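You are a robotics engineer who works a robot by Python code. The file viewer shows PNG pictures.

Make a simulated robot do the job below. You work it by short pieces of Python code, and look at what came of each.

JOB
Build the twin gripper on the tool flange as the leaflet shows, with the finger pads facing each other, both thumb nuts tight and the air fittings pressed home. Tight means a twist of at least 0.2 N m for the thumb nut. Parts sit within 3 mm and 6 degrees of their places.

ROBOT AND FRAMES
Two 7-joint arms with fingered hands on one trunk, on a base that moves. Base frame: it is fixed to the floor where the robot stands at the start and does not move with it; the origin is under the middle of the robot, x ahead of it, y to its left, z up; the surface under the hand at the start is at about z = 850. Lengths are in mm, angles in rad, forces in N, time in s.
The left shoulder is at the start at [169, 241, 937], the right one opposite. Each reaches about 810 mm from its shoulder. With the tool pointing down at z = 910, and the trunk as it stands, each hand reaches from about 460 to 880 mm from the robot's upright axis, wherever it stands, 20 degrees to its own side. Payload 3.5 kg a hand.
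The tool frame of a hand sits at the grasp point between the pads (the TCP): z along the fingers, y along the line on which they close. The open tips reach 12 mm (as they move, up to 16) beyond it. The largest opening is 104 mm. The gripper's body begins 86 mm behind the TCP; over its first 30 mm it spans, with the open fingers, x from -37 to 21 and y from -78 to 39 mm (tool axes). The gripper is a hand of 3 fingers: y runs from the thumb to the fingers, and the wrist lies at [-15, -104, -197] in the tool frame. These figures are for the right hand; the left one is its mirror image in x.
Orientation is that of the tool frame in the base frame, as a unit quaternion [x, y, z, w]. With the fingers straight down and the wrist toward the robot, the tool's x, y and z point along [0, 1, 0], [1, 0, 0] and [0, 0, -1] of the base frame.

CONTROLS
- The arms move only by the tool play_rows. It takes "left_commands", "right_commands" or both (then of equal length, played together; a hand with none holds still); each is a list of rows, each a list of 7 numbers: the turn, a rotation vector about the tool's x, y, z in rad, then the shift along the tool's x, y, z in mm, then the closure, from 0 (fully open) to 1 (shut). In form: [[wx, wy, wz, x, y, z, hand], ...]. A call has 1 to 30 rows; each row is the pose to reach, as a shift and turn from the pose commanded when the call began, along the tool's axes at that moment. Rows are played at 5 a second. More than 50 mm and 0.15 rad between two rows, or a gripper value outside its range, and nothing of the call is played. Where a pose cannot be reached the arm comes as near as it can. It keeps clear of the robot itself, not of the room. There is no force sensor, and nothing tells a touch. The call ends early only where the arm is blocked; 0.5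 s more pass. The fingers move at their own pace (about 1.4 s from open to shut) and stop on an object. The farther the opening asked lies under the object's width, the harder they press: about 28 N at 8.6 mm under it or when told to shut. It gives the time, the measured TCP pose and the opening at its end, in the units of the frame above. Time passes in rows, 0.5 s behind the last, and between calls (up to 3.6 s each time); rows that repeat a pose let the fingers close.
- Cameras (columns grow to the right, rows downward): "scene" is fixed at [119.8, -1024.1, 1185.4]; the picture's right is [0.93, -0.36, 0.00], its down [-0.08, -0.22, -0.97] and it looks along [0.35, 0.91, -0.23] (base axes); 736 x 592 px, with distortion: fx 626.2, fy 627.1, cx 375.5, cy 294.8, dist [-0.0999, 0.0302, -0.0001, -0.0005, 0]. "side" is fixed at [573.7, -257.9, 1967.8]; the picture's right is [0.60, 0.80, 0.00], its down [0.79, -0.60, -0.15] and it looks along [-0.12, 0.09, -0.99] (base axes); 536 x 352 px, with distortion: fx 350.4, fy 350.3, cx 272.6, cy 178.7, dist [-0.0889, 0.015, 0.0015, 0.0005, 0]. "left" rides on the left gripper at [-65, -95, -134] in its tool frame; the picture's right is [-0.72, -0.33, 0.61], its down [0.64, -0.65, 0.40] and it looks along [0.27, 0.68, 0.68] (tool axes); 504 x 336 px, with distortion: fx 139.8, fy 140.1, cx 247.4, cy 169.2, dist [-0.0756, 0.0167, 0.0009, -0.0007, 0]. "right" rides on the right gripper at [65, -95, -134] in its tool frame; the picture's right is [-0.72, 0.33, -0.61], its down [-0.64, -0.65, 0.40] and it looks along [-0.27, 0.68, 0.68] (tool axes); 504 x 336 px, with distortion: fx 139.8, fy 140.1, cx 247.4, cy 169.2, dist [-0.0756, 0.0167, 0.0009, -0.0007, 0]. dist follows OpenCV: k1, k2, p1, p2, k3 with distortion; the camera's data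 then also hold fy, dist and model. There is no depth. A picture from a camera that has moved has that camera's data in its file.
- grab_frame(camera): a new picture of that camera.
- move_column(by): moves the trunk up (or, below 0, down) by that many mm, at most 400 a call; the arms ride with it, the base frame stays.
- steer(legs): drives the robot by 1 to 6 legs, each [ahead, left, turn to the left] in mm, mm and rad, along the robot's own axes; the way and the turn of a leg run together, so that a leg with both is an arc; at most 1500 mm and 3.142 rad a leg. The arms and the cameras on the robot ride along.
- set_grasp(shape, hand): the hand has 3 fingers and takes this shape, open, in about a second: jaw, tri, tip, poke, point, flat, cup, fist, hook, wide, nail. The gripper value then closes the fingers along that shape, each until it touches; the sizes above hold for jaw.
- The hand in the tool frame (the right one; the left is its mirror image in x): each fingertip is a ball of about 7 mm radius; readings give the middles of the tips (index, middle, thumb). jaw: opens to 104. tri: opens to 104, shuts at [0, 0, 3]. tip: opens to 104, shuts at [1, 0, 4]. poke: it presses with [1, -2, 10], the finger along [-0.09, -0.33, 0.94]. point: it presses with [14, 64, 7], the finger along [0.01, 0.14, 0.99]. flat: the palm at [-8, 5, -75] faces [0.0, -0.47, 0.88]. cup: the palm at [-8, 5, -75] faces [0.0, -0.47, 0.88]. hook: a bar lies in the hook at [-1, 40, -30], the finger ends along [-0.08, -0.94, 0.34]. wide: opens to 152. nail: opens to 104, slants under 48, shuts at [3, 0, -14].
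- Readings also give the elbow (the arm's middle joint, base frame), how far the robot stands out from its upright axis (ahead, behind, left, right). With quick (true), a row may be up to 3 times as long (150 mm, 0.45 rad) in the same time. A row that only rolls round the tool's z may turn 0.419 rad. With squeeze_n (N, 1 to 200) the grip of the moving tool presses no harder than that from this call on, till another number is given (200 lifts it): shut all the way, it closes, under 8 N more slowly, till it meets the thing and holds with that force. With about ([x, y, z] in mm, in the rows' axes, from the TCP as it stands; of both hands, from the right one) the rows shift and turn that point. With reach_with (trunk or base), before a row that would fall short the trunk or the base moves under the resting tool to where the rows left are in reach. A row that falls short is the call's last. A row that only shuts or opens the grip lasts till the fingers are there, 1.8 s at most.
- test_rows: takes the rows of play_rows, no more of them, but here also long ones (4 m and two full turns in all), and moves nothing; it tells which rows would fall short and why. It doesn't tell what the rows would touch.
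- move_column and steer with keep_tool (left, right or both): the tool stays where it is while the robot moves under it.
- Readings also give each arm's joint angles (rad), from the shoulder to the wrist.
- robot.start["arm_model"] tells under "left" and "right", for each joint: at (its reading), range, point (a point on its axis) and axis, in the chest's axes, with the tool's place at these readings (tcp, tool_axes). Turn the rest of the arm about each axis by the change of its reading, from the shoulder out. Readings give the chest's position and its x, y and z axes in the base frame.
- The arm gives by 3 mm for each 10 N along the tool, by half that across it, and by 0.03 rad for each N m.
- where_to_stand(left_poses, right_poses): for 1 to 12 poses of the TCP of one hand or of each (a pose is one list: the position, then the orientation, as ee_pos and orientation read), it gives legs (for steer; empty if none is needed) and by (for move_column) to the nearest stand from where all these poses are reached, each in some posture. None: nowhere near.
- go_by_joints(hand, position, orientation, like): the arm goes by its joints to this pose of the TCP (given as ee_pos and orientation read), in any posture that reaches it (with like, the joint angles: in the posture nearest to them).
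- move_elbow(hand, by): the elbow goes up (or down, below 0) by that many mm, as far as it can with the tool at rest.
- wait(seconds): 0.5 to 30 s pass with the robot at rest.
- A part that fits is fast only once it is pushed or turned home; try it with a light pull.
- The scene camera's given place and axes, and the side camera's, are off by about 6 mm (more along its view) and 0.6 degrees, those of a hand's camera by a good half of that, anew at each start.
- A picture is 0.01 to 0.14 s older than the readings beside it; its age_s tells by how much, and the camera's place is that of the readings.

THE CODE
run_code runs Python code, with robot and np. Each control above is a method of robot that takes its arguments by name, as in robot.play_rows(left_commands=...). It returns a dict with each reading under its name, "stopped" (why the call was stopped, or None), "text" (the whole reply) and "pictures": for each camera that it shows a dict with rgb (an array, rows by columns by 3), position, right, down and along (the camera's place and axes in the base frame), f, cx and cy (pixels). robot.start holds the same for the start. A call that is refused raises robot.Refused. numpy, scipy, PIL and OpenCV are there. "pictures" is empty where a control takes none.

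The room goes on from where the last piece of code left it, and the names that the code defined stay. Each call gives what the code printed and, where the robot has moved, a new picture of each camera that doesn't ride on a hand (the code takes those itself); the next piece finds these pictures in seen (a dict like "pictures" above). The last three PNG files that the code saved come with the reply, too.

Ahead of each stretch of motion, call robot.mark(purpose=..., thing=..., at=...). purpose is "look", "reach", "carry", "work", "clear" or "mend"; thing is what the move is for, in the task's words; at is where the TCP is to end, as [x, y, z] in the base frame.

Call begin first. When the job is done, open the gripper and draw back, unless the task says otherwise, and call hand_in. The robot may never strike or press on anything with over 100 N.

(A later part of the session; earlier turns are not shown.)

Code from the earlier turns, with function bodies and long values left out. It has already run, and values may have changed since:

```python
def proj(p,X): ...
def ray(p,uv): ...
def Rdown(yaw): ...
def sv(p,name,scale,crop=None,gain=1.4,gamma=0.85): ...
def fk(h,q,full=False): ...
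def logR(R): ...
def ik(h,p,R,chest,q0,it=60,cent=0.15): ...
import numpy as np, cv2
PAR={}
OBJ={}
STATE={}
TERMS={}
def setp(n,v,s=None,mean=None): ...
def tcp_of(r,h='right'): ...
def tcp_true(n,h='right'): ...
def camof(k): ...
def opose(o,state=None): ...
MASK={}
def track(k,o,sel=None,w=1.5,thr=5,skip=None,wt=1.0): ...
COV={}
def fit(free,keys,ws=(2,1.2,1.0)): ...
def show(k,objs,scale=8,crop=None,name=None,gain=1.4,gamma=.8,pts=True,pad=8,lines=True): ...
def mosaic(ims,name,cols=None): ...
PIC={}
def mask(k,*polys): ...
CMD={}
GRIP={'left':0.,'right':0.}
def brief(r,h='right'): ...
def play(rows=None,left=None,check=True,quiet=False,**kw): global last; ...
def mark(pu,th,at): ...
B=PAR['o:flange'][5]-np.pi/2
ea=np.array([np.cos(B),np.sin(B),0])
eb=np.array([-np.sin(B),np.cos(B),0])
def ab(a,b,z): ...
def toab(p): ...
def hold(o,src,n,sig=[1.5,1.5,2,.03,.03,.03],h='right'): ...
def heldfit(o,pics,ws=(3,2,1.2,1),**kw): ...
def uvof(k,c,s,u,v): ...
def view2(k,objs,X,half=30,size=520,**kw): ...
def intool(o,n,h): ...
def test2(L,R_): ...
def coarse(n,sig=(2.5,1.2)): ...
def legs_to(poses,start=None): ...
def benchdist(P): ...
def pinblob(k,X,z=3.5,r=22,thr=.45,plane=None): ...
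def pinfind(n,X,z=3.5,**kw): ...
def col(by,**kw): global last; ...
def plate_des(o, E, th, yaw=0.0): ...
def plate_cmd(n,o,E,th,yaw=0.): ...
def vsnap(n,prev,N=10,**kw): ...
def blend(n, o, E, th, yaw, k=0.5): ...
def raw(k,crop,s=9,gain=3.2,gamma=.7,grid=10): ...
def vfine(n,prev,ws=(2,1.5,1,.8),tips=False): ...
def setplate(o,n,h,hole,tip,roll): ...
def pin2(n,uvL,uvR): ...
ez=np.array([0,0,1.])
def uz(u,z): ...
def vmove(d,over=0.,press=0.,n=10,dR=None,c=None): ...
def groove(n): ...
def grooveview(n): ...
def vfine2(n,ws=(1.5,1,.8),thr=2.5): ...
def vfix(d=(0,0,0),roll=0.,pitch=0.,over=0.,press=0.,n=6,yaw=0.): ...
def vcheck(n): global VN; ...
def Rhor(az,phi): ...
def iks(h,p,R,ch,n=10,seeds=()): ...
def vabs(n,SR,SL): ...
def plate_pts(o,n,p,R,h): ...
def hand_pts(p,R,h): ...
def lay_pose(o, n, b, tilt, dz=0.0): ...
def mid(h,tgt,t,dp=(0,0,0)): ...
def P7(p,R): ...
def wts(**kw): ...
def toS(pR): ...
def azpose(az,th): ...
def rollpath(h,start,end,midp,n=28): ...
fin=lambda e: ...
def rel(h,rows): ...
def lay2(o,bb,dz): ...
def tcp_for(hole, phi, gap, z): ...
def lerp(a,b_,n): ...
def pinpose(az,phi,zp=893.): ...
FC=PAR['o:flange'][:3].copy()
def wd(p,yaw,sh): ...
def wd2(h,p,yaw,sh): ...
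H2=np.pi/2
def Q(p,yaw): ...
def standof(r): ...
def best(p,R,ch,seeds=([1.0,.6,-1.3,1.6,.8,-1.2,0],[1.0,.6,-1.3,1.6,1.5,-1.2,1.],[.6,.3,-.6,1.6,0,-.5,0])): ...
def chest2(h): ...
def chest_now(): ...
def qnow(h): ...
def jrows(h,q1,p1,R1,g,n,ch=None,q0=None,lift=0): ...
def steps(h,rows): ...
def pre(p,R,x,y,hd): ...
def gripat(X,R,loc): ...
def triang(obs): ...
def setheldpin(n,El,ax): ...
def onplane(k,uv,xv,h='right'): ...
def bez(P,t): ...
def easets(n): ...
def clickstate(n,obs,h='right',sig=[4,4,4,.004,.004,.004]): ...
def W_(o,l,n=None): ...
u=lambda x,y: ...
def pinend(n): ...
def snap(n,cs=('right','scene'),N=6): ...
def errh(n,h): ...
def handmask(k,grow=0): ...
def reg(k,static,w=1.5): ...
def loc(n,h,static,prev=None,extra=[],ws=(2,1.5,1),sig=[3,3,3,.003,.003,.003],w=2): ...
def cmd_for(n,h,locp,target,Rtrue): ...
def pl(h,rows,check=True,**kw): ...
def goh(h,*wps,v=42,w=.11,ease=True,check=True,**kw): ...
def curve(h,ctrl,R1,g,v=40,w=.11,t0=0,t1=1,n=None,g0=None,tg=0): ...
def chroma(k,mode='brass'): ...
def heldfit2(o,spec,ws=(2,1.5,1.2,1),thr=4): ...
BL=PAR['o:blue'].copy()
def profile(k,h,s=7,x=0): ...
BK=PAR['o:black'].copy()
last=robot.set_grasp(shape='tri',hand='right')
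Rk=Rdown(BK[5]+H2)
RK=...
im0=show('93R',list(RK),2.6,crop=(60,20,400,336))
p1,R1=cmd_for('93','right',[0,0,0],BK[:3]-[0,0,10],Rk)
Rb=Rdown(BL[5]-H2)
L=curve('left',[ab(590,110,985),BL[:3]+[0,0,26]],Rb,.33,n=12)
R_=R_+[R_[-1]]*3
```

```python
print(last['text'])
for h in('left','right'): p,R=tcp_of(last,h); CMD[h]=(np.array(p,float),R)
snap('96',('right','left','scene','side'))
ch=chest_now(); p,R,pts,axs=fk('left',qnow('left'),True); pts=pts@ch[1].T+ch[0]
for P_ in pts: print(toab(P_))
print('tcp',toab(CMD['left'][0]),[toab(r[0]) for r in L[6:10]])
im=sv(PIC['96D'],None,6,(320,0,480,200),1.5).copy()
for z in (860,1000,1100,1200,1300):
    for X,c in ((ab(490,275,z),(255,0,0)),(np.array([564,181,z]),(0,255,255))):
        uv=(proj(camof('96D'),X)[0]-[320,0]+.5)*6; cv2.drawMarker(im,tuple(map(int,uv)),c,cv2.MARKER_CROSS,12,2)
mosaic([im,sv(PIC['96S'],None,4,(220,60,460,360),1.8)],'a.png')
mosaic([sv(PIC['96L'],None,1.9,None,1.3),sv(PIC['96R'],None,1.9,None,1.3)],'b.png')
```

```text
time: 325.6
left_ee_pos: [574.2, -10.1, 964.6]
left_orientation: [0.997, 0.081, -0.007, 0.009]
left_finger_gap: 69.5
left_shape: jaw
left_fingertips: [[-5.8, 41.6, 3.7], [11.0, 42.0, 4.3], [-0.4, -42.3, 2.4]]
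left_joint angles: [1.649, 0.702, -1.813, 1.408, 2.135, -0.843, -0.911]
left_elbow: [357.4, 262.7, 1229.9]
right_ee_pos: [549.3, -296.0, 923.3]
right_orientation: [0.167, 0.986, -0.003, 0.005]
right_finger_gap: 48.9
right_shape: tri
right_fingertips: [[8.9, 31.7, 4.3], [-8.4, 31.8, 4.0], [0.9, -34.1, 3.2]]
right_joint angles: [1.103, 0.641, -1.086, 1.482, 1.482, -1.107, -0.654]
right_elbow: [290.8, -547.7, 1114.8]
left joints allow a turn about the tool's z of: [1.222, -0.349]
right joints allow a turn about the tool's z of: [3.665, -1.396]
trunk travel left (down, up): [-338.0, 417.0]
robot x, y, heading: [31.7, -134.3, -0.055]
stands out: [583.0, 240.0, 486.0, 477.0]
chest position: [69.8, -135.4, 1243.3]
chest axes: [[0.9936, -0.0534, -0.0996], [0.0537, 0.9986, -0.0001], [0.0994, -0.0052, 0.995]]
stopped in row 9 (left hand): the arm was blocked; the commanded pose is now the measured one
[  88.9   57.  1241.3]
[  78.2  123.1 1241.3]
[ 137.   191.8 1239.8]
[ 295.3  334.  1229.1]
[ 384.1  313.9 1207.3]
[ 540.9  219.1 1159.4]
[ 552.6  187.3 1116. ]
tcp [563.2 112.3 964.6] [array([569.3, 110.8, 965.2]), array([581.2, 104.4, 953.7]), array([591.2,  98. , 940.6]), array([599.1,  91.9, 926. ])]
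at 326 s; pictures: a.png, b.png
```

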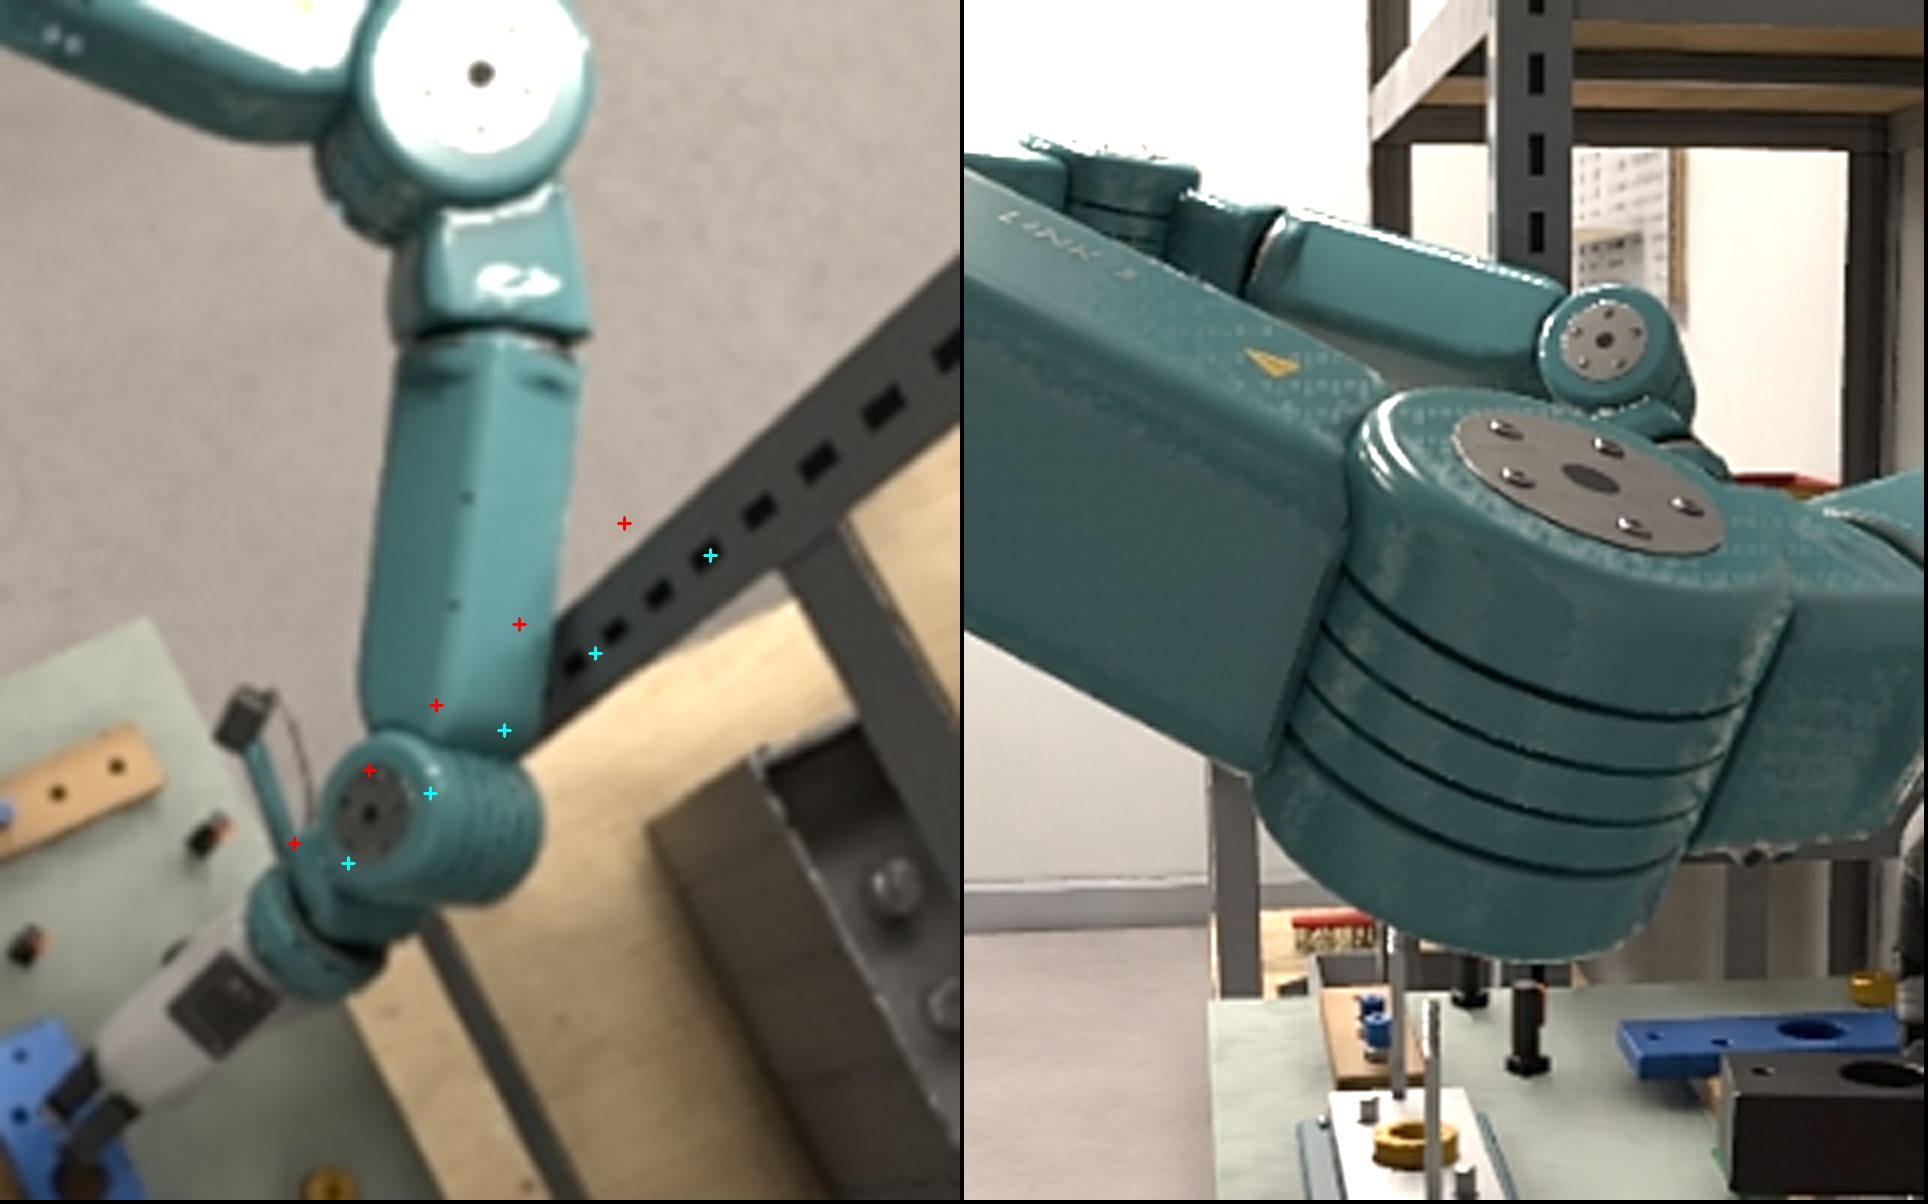

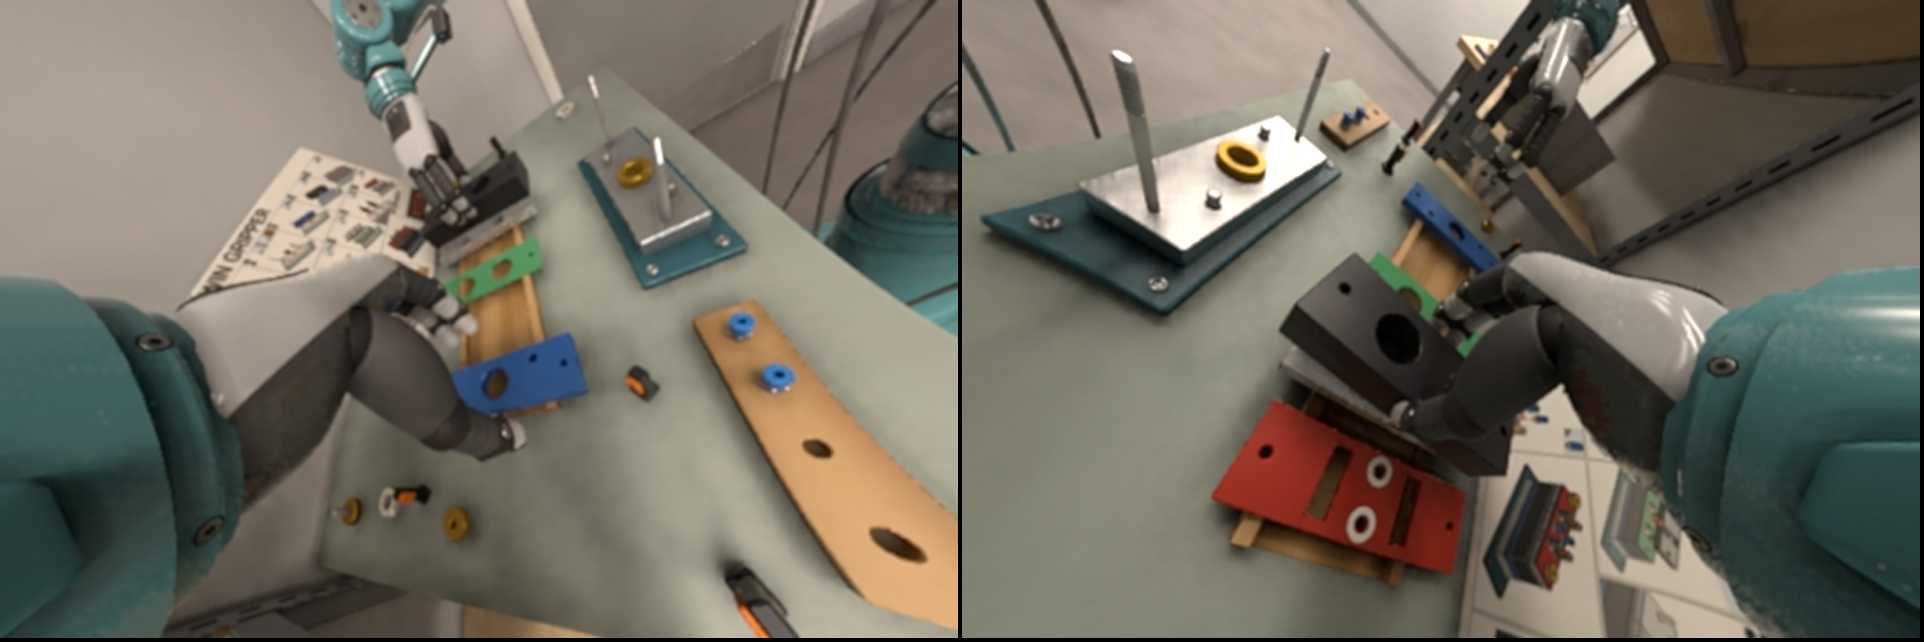

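```python
def vplane(k,uv1,uv2):
    c=camof(k); d=ray(c,np.array([uv1,uv2],float)); n=np.cross(d[0],d[1]); n/=np.linalg.norm(n); return n,c['position']
D=lambda x,y:uvof('96D',(320,0),6,x,y); Sx=lambda x,y:uvof('96S',(220,60),4,x-964,y)
for nm,(l1,l2) in {'front':((D(560,612),D(958,258)),(Sx(1497,20),Sx(1497,240))),'back':((D(600,690),D(958,432)),(Sx(1572,20),Sx(1572,270)))}.items():
    n1,c1=vplane('96D',*l1); n2,c2=vplane('96S',*l2); z=1200
    xy=np.linalg.solve(np.array([n1[:2],n2[:2]]),[n1@c1-n1[2]*z,n2@c2-n2[2]*z]); print(nm,xy,toab(np.r_[xy,z]),n1[2].round(3),n2[2].round(3))
def segd(P,Q,f,n=9): return min(f(P+(Q-P)*t) for t in np.linspace(0,1,n))
SH=np.array([500.,283.])
def dshelf(X):
    a,b=X[0]*ea[0]+X[1]*ea[1],X[0]*eb[0]+X[1]*eb[1]; da,db=SH[0]-a,SH[1]-b
    return np.hypot(max(da,0),max(db,0)) if max(da,db)>0 else max(da,db)
def armclear(h,q,ch,f=dshelf):
    p,R,pts,axs=fk(h,q,True); pts=pts@ch[1].T+ch[0]; p=ch[0]+ch[1]@p; R=ch[1]@R; s=1 if h=='right' else -1
    return min(segd(pts[2],pts[3],f)-55,f(pts[3])-62,segd(pts[3],pts[4],f,4)-52,segd(pts[4],pts[5],f)-42,f(pts[5])-48,segd(pts[5],p+R@[0,0,-80],f,5)-40,f(p+R@[65*s,-95,-134])-22)
def sweep(h,p,R,ch,q,steps_=14,dq=.22):
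    q,e,m,pts=ik(h,p,R,ch,q,30,0); out=[(q,e)]
    for sg in(1,-1):
        qq=q.copy(); nprev=None
        for i in range(steps_):
            pp,RR,P_,axs=fk(h,qq,True); J=np.r_[np.cross(axs,pp-P_).T/300,axs.T]; nv=np.linalg.svd(J)[2][-1]
            if nprev is None: nv=nv*sg*np.sign(nv[2] or 1)
            elif nv@nprev<0: nv=-nv
            nprev=nv; qq,e2,m,_=ik(h,p,R,ch,qq+dq*nv,3,0)
            if e2>3 or m.min()<=0: break
            out.append((qq.copy(),e2))
    return out
def worst(h,rows,ch=None,q=None,step=1,f=dshelf):
    ch=ch or chest_now(); q=qnow(h) if q is None else q; out=[]
    for p,R,g in rows[::step]:
        q=ik(h,p,R,ch,q,30,.05)[0]; sw=sweep(h,p,R,ch,q); out.append((round(min(armclear(h,a,ch,f) for a,e in sw)),round(armclear(h,q,ch,f)),round(sw[0][1])))
    return out
print('now',armclear('left',qnow('left'),chest_now()))
print(worst('left',L[4:]))
```

```text
front [542.681 186.24 ] [ 490.6  297.4 1200. ] -0.014 0.003
back [576.394 169.666] [ 527.1  288.4 1200. ] -0.027 -0.003
now -8.479657915035077
[(6, 7, 0), (-1, 0, 0), (-6, -4, 0), (-8, -3, 0), (-5, 2, 0), (2, 9, 0), (12, 21, 0), (20, 28, 0)]
at 326 s; pictures: none, as the robot has not moved
```

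```python
SH[:]=[495,287]; GRIP['left']=.33; GRIP['right']=1.
L=curve('left',[ab(570,50,955),BL[:3]+[0,0,26]],Rb,.33,v=18)
print([toab(r[0]) for r in L]); print(worst('left',L+[(BL[:3]-[0,0,5],Rb,.3)]))
cb=[(ab(607,83,900),Rb,1),(ab(590,60,935),Rdown(-1.7),1),(ab(560,20,970),Rdown(-1.4),1),(ab(510,-30,995),Rdown(-1.),1),(ab(460,-65,1000),Rdown(-.6),1)]
print(worst('left',cb))
```

```text
[array([564.3, 104.1, 963. ]), array([568. ,  88.5, 957.8]), array([574.6,  76.4, 948.3]), array([583.8,  71.8, 935.1]), array([593.3,  74. , 921.4]), array([602.4,  79.8, 908.3]), array([606.7,  83.5, 902.1])]
[(-3, -1, 0), (3, 6, 0), (8, 14, 0), (11, 19, 0), (13, 22, 0), (18, 26, 0), (21, 31, 0), (31, 40, 0)]
[(22, 26, 0), (19, 26, 0), (41, 51, 0), (76, 84, 0), (88, 99, 0)]
at 326 s; pictures: none, as the robot has not moved
```

```python
mark('mend','blue plate',BL[:3]+[0,0,26])
pl('left',L,squeeze_n=200)
print('clear',armclear('left',qnow('left'),chest_now()))
snap('97',('right','left','scene'))
LK={'blue':{'sel':'t|c|h|d'},'green':{'sel':'t|c|h'},'flange':{'sel':'t|Bt|s.s'},'holder':{'sel':'t'}}
setp('n:97:left',[0,1,2,0.003,0,0.003],[3,3,3,.003,.003,.003])
im0=show('97L',list(LK),2.6,crop=(140,20,480,336))
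loc('97','left',LK,ws=(2.5,1.5,1),w=2.5)
mosaic([im0,show('97L',list(LK),2.6,crop=(140,20,480,336))],'a.png')
```

```text
t=327.8 stop=None pos=[610.7 -47.2 901.9] yaw=-1.791 tilt=[-0.004 -0.002] gap=69.5 tips=[[-5.8, 41.6, 3.7], [11.0, 42.0, 4.3], [-0.4, -42.3, 2.4]]
  q=[1.44, 0.276, -1.651, 0.66, 2.224, -1.227, -1.55] elbow=[394.8, 141.6, 1170.5] chest=[70.2, -135.9, 1243.3] base=[31.8, -134.4, -0.055]
  read-cmd=[ 0.1  0.3 -0.2] rot=[-0.002  0.004 -0.007]
  TEXT: left joints allow a turn about the tool's z of: [0.0, -0.698]
clear 22.50923871368863
true 97 left [610.49 -46.47 902.91] true-cmd [-0.06  1.08  0.84] [-0.004  0.001 -0.004] n [-0.631  1.242  1.386 -0.001 -0.002  0.004] sd [0.08 0.1  0.12]
at 328 s; pictures: scene, side, a.png
```

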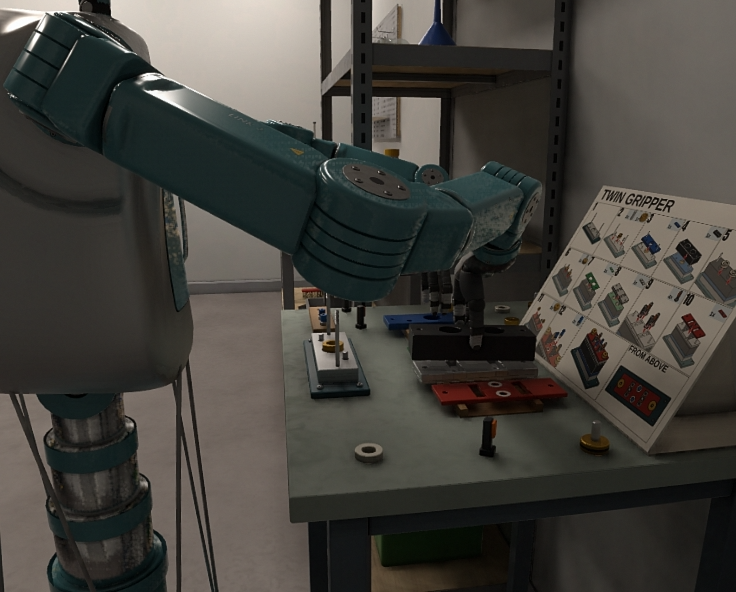

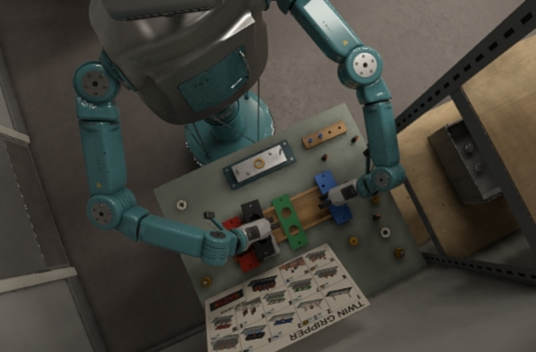

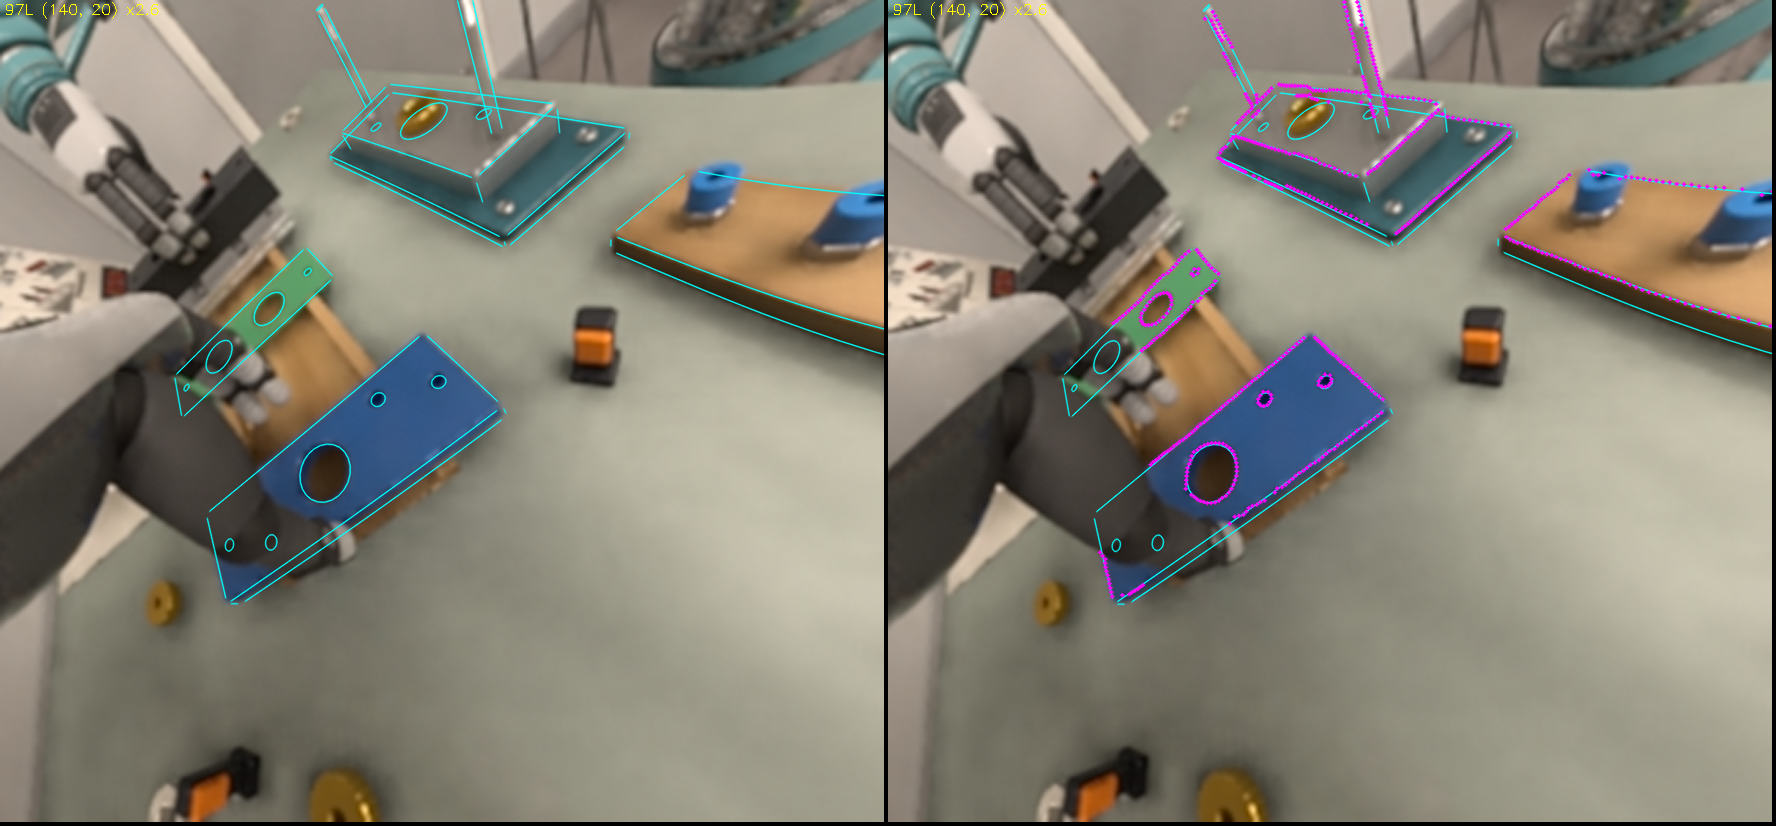

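```python
p1,R1=cmd_for('97','left',[1,0,0],BL[:3]-[0,0,5],Rb)
mark('reach','blue plate',BL[:3]-[0,0,5])
goh('left',(p1+[0,0,14],R1,.33,12),(p1,R1,.33,8))
pl('left',[(p1,R1,1.)],check=False,squeeze_n=14)
snap('98',('left',),3); loc('98','left',{k:LK[k] for k in('green','flange','holder')},prev='97')
mark('carry','blue plate',FC+[0,0,7])
pl('left',[(p1+[0,0,z],R1,1.) for z in (5,14,26)],check=False)
snap('99',('left','scene')); loc('99','left',{k:LK[k] for k in('green','flange','holder')},prev='98')
hold('hb','blue','98',h='left',sig=[2,2,2,.05,.05,.05]); handmask('99L'); heldfit('hb',['99L'],ws=(2.5,1.5,1),sel='t|c|h|d|b'); print(intool('hb','99','left'))
mosaic([show('99L',['hb'],4,crop=(170,110,380,290)),view2('99S',['hb'],tcp_true('99','left')[0],(75,50),1000,gain=2)],'a.png')
```

```text
t=329.4 stop=None pos=[609.4 -47.8 870.1] yaw=-1.781 tilt=[0.    0.004] gap=69.5 tips=[[-5.8, 41.6, 3.7], [11.0, 42.0, 4.3], [-0.4, -42.3, 2.4]]
  q=[1.381, 0.225, -1.635, 0.56, 2.204, -1.211, -1.606] elbow=[390.7, 127.7, 1154.8] chest=[70.1, -135.8, 1243.3] base=[31.8, -134.4, -0.055]
  read-cmd=[-0.2  0.6 -0.1] rot=[ 0.  0. -0.]
  TEXT: left joints allow a turn about the tool's z of: [0.0, -0.698]
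t=330.9 stop=None pos=[609.3 -47.9 870.2] yaw=-1.781 tilt=[0.    0.004] gap=50.2 tips=[[-6.3, 31.5, 3.3], [11.4, 33.3, 4.4], [0.0, -33.9, 2.4]]
  q=[1.381, 0.225, -1.635, 0.56, 2.204, -1.211, -1.606] elbow=[390.7, 127.7, 1154.8] chest=[70.1, -135.8, 1243.3] base=[31.7, -134.4, -0.055]
  read-cmd=[-0.3  0.5 -0. ] rot=[ 0.  0. -0.]
  TEXT: left joints allow a turn about the tool's z of: [0.0, -0.698]
true 98 left [608.89 -48.33 872.25] true-cmd [-0.75  0.08  2.02] [ 0.003 -0.003 -0.001] n [-0.823 -0.222  1.905  0.002 -0.004 -0.001] sd [0.18 0.17 0.23]
t=332.1 stop=None pos=[610.2 -47.8 896.1] yaw=-1.779 tilt=[0.    0.004] gap=49.9 tips=[[-6.3, 31.5, 3.3], [11.9, 32.0, 4.0], [0.0, -33.9, 2.4]]
  q=[1.442, 0.281, -1.676, 0.681, 2.231, -1.199, -1.536] elbow=[392.4, 144.9, 1171.4] chest=[70.4, -135.7, 1243.2] base=[31.8, -134.4, -0.055]
  read-cmd=[ 0.6  0.6 -0.1] rot=[0.    0.    0.002]
  TEXT: left joints allow a turn about the tool's z of: [0.0, -0.698]
true 99 left [609.23 -47.95 897.94] true-cmd [-0.41  0.45  1.71] [ 0.003 -0.002  0.   ] n [-0.965 -0.77   1.799  0.002 -0.002 -0.002] sd [0.18 0.18 0.27]
hb [-1.473 -1.146  3.809  0.008 -0.003  3.139]
hb [-1.411  0.641  3.077  0.013 -0.004  3.14 ] [0.078 0.141 0.206 0.006 0.003 0.002]
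(array([ 1.411,  0.641, -3.077]), array([[ 1.   ,  0.001,  0.004],
       [ 0.001, -1.   , -0.013],
       [ 0.004,  0.013, -1.   ]]))
at 332 s; pictures: scene, side, a.png
```

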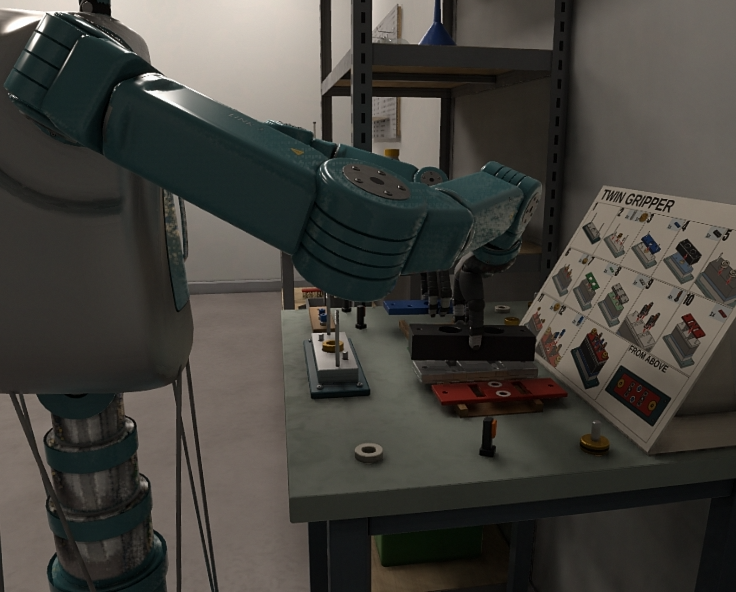

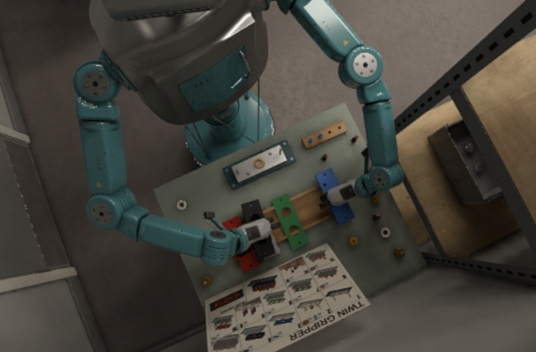

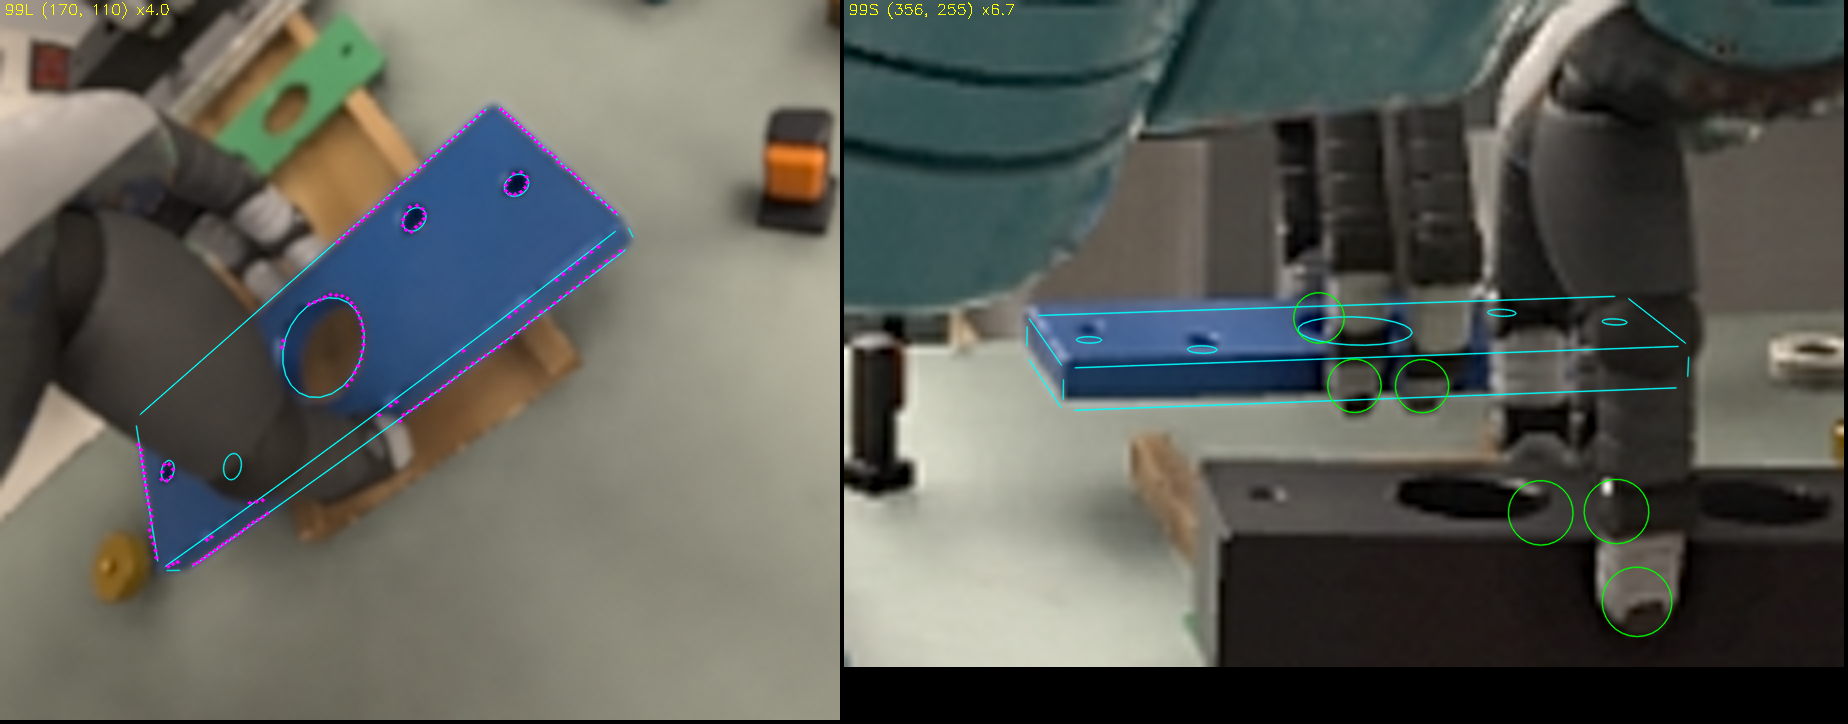

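```python
eL=np.array([-3,3,3.])
rows=curve('left',[ab(575,30,975),ab(480,-70,1030),np.r_[FC[:2],988]-eL],Rdown(B),1.,v=24,w=.1,t0=.12)
print([toab(r[0]) for r in rows]); print(steps('left',rows),worst('left',rows[:8]))
assert min(w[0] for w in worst('left',rows[:8]))>10
pl('left',rows)
snap('100',('left','right','scene'))
LF={'flange':{'sel':'t|Bt|s.s'},'grey':{'sel':'t-x|t-y'},'red':{'sel':'t-x|t-y|h'},'holder':{'sel':'t'},'green':{'sel':'t|c|h'}}
setp('n:100:left',PAR['n:91:left'],[3,3,3,.003,.003,.003])
mosaic([show('100L',list(LF)+['hb'],3.2,crop=(150,40,440,336),gain=1.2),view2('100S',['flange','hb'],np.r_[FC[:2],950],60,950,gain=1.7)],'a.png')
mosaic([show('100R',['flange','hb','hk'],4,crop=(0,0,260,240),gain=1.2)],'b.png')
```

```text
[array([603.3,  78. , 902.6]), array([597.3,  68.9, 914.8]), array([590.5,  59.3, 926.2]), array([583. ,  49.5, 936.8]), array([574.8,  39.4, 946.8]), array([566.1,  29.1, 956. ]), array([556.9,  18.6, 964.5]), array([547.1,   8.1, 972.3]), array([536.8,  -2.5, 979.4]), array([526. , -13.1, 985.7]), array([514.7, -23.6, 991. ]), array([502.9, -34. , 995.5]), array([490.6, -44.2, 998.8]), array([ 477.7,  -54.1, 1000.7]), array([ 464.3,  -63.5, 1001.1]), array([450.5, -72.1, 999.6]), array([436.4, -79.5, 995.7]), array([422.6, -85.1, 989.3]), array([415.9, -87.2, 985. ])]
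(np.float64(16.355521508518596), np.float64(0.0989091889976525)) [(20, 26, 0), (19, 29, 0), (19, 31, 0), (22, 34, 0), (28, 40, 0), (35, 48, 0), (43, 58, 0), (51, 67, 0)]
t=336.4 stop=None pos=[ 388.2 -173.3  986. ] yaw=-0.218 tilt=[ 0.001 -0.007] gap=49.9 tips=[[-6.3, 31.5, 3.3], [11.9, 32.0, 4.0], [0.0, -33.9, 2.4]]
  q=[1.848, 0.133, -1.908, 2.232, 0.911, -1.482, 2.056] elbow=[404.9, 104.1, 1280.7] chest=[70.5, -134.3, 1240.1] base=[31.8, -134.4, -0.055]
  read-cmd=[0.4 0.4 1. ] rot=[-0.007 -0.001 -0.004]
  TEXT: left joints allow a turn about the tool's z of: [1.222, -1.222]
at 336 s; pictures: scene, side, a.png, b.png
```

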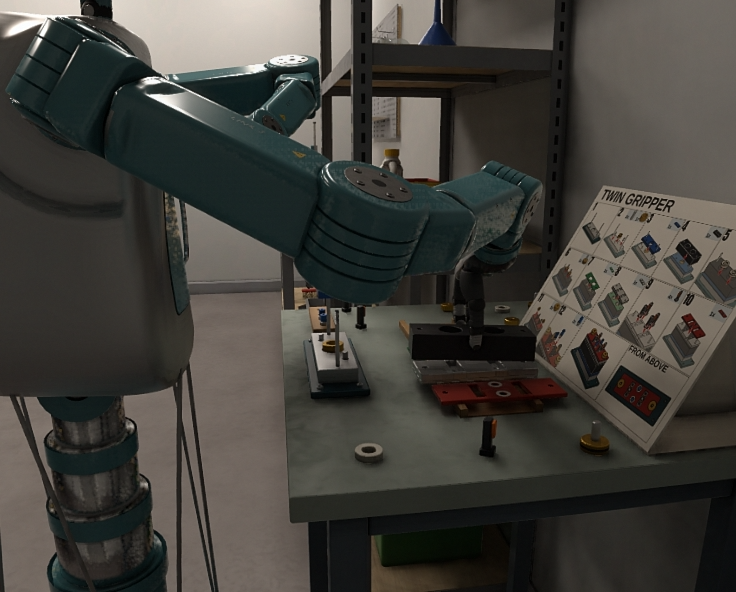

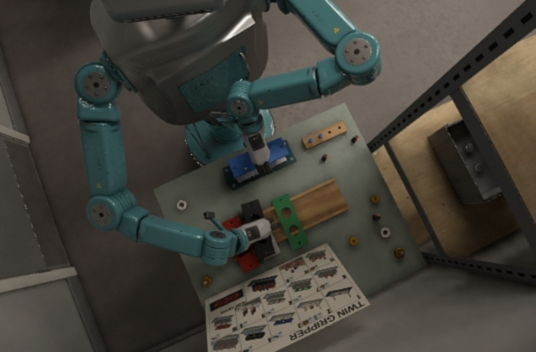

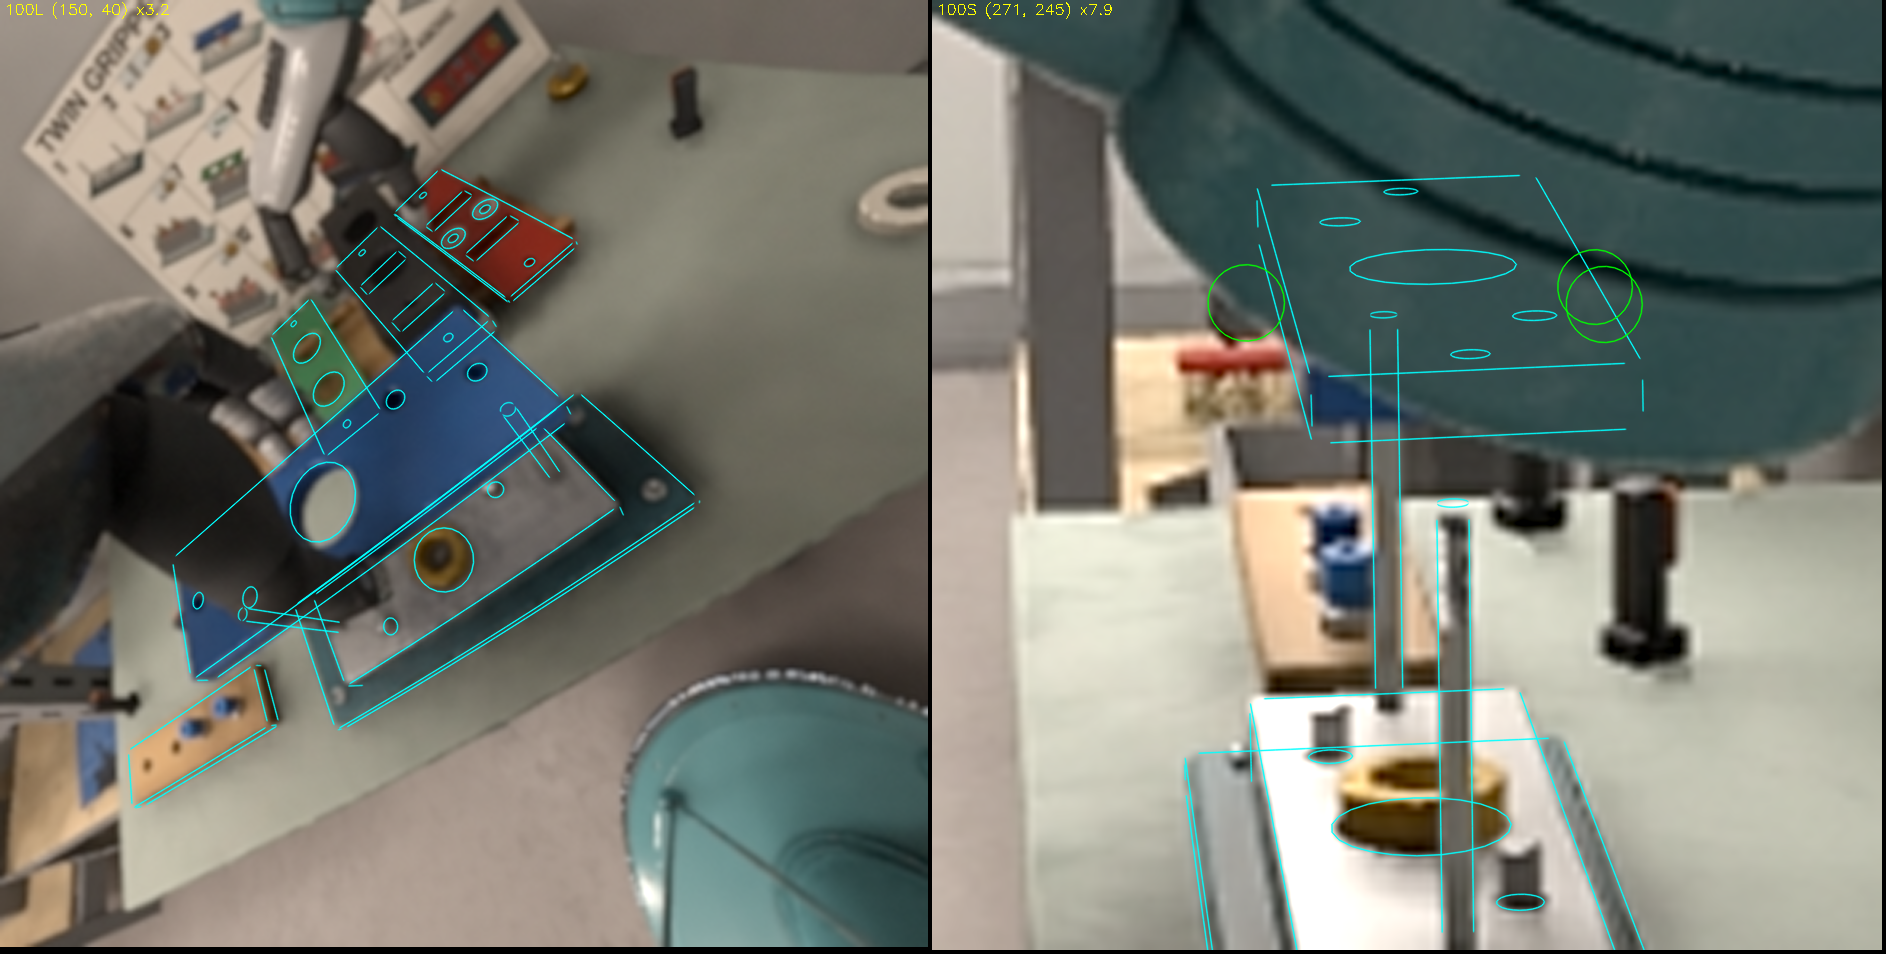

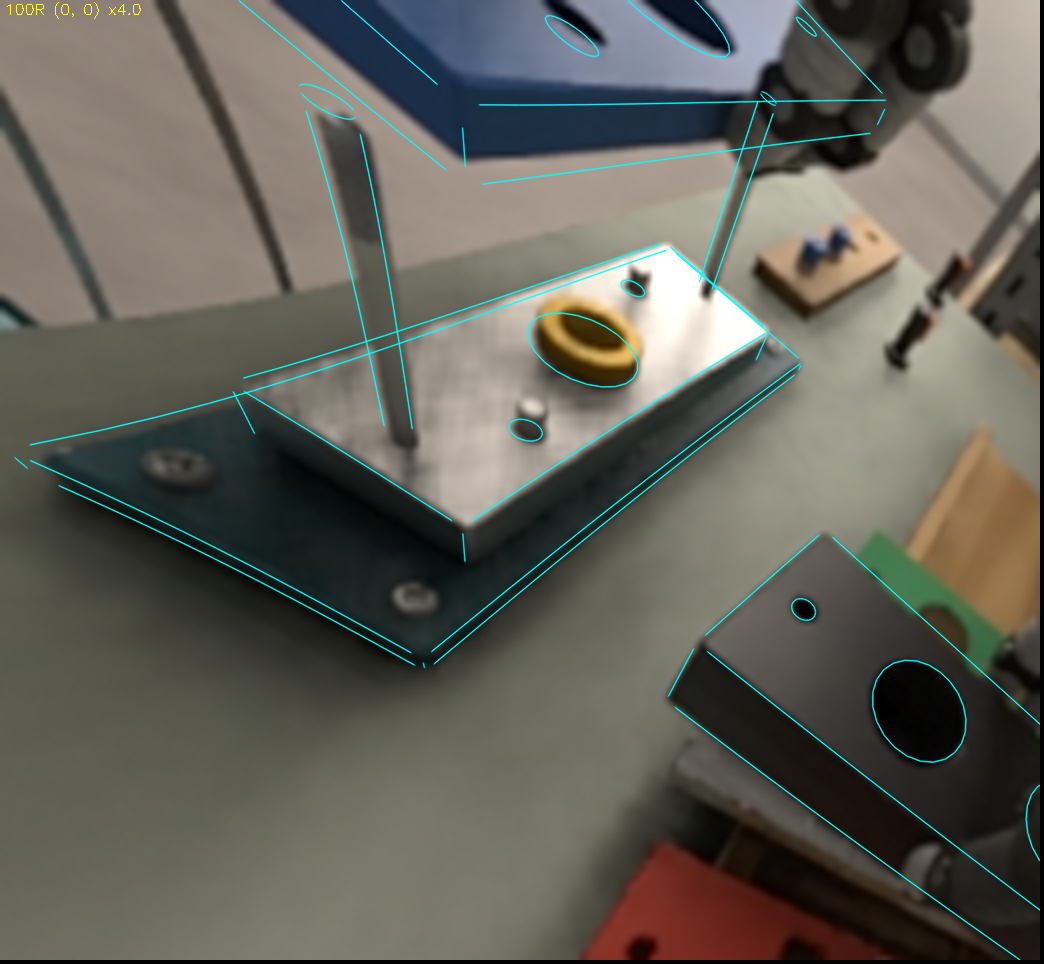

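```python
TH={'blue':11.8,'black':35.7,'green':2,'grey':13,'red':5.3}
def boxhull(k,o,grow=2.5):
    p,R=opose(o,PIC[k]['state']); t=TH[OBJ[o]['kind']]
    X=np.array([[x,y,z] for x in np.linspace(-85-grow,85+grow,9) for y in(-28-grow,0,28+grow) for z in(grow,-t-grow)])@R.T+p
    uv=proj(camof(k),X); uv=uv[np.isfinite(uv).all(1)&(np.abs(uv)<2000).all(1)]
    return cv2.convexHull(uv.astype(np.float32))[:,0]
def loc(n,h,static,prev=None,extra=[],ws=(2,1.5,1),sig=[3,3,3,.003,.003,.003],w=2,occ=(),polys=()):
    key='n:%s:%s'%(n,h); k=n+h[0].upper()
    if prev is not None: setp(key,PAR['n:%s:%s'%(prev,h)] if isinstance(prev,str) else prev,sig)
    handmask(k); mask(k,*[boxhull(k,o) for o in occ],*polys)
    for o,kw in static.items(): track(k,o,w=w,**kw)
    fit([key]+['o:'+o for o in extra],[(k,o) for o in static],ws=ws); p,R=tcp_true(n,h)
    print('true',n,h,p.round(2),'true-cmd',errh(n,h).round(2),logR(R@STATE[n]['cmds'][h][1].T).round(4),'n',PAR[key].round(3),'sd',COV[key][:3].round(2))
def heldfit3(o,spec,ws=(2.5,1.5,1),free=[]):
    for k in [k for k in TERMS if k[1]==o]: del TERMS[k]
    for k,sel in spec.items():
        if PIC[k]['cam']==OBJ[o]['held']: handmask(k)
        else: MASK.pop(k,None)
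        track(k,o,sel=sel,w=ws[0])
    fit(['o:'+o]+free,[(k,o) for k in spec],ws=ws); print(o,PAR['o:'+o].round(3),COV['o:'+o].round(3))
def studs(o,n):
    p,R=opose(o,n); t=TH[OBJ[o]['kind']]; hs=[p+R@[s*73,0,-t] for s in(-1,1)]; hs.sort(key=lambda X:X@eb)
    for X,s in zip(hs,(-1,1)): print(' hole-stud',(toab(X)-toab(W_('flange',[s*73,0,0]))).round(2),end='')
    print(' normal',(R[:,2]@np.array([ea,eb,ez]).T).round(4))
LF={'flange':{'sel':'t|Bt|s.s'},'red':{'sel':'t-x|t-y|h-|p'},'holder':{'sel':'t'},'green':{'sel':'t|c|h'}}
loc('100','left',LF,occ=['hb','hk'])
loc('100','right',{'flange':{'sel':'t-x|t-y|Bt-y|Bb-y|s.s|t\\+x'},'red':{'sel':'t-x|h-'},'holder':{'sel':'t'},'green':{'sel':'t-x|t\\+y'}},prev=[0,0,0,0,0,0],occ=['hb','hk'])
heldfit3('hb',{'100L':'t|c|h|d|b'}); studs('hb','100')
mosaic([show('100L',list(LF)+['hb'],3.2,crop=(150,40,440,336),gain=1.2),show('100R',['flange','hb','red','green','holder'],4,crop=(0,0,260,240),gain=1.2)],'a.png')
```

```text
true 100 left [ 387.76 -171.64  987.69] true-cmd [-0.06  2.05  2.69] [-0.001  0.002 -0.   ] n [0.306 1.335 1.664 0.005 0.003 0.003] sd [0.16 0.2  0.22]
true 100 right [ 548.2  -294.54  925.13] true-cmd [-1.1   1.46  1.83] [-0.001 -0.008  0.001] n [-1.003 -0.104  1.444 -0.002 -0.006  0.   ] sd [0.07 0.11 0.22]
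hb [-1.296  0.973  2.607  0.008 -0.009  3.141] [0.086 0.127 0.202 0.006 0.003 0.002]
 hole-stud [ 4.   0.9 97. ] hole-stud [ 4.2  0.9 95.5] normal [-0.006  0.01   1.   ]
at 336 s; pictures: a.png
```

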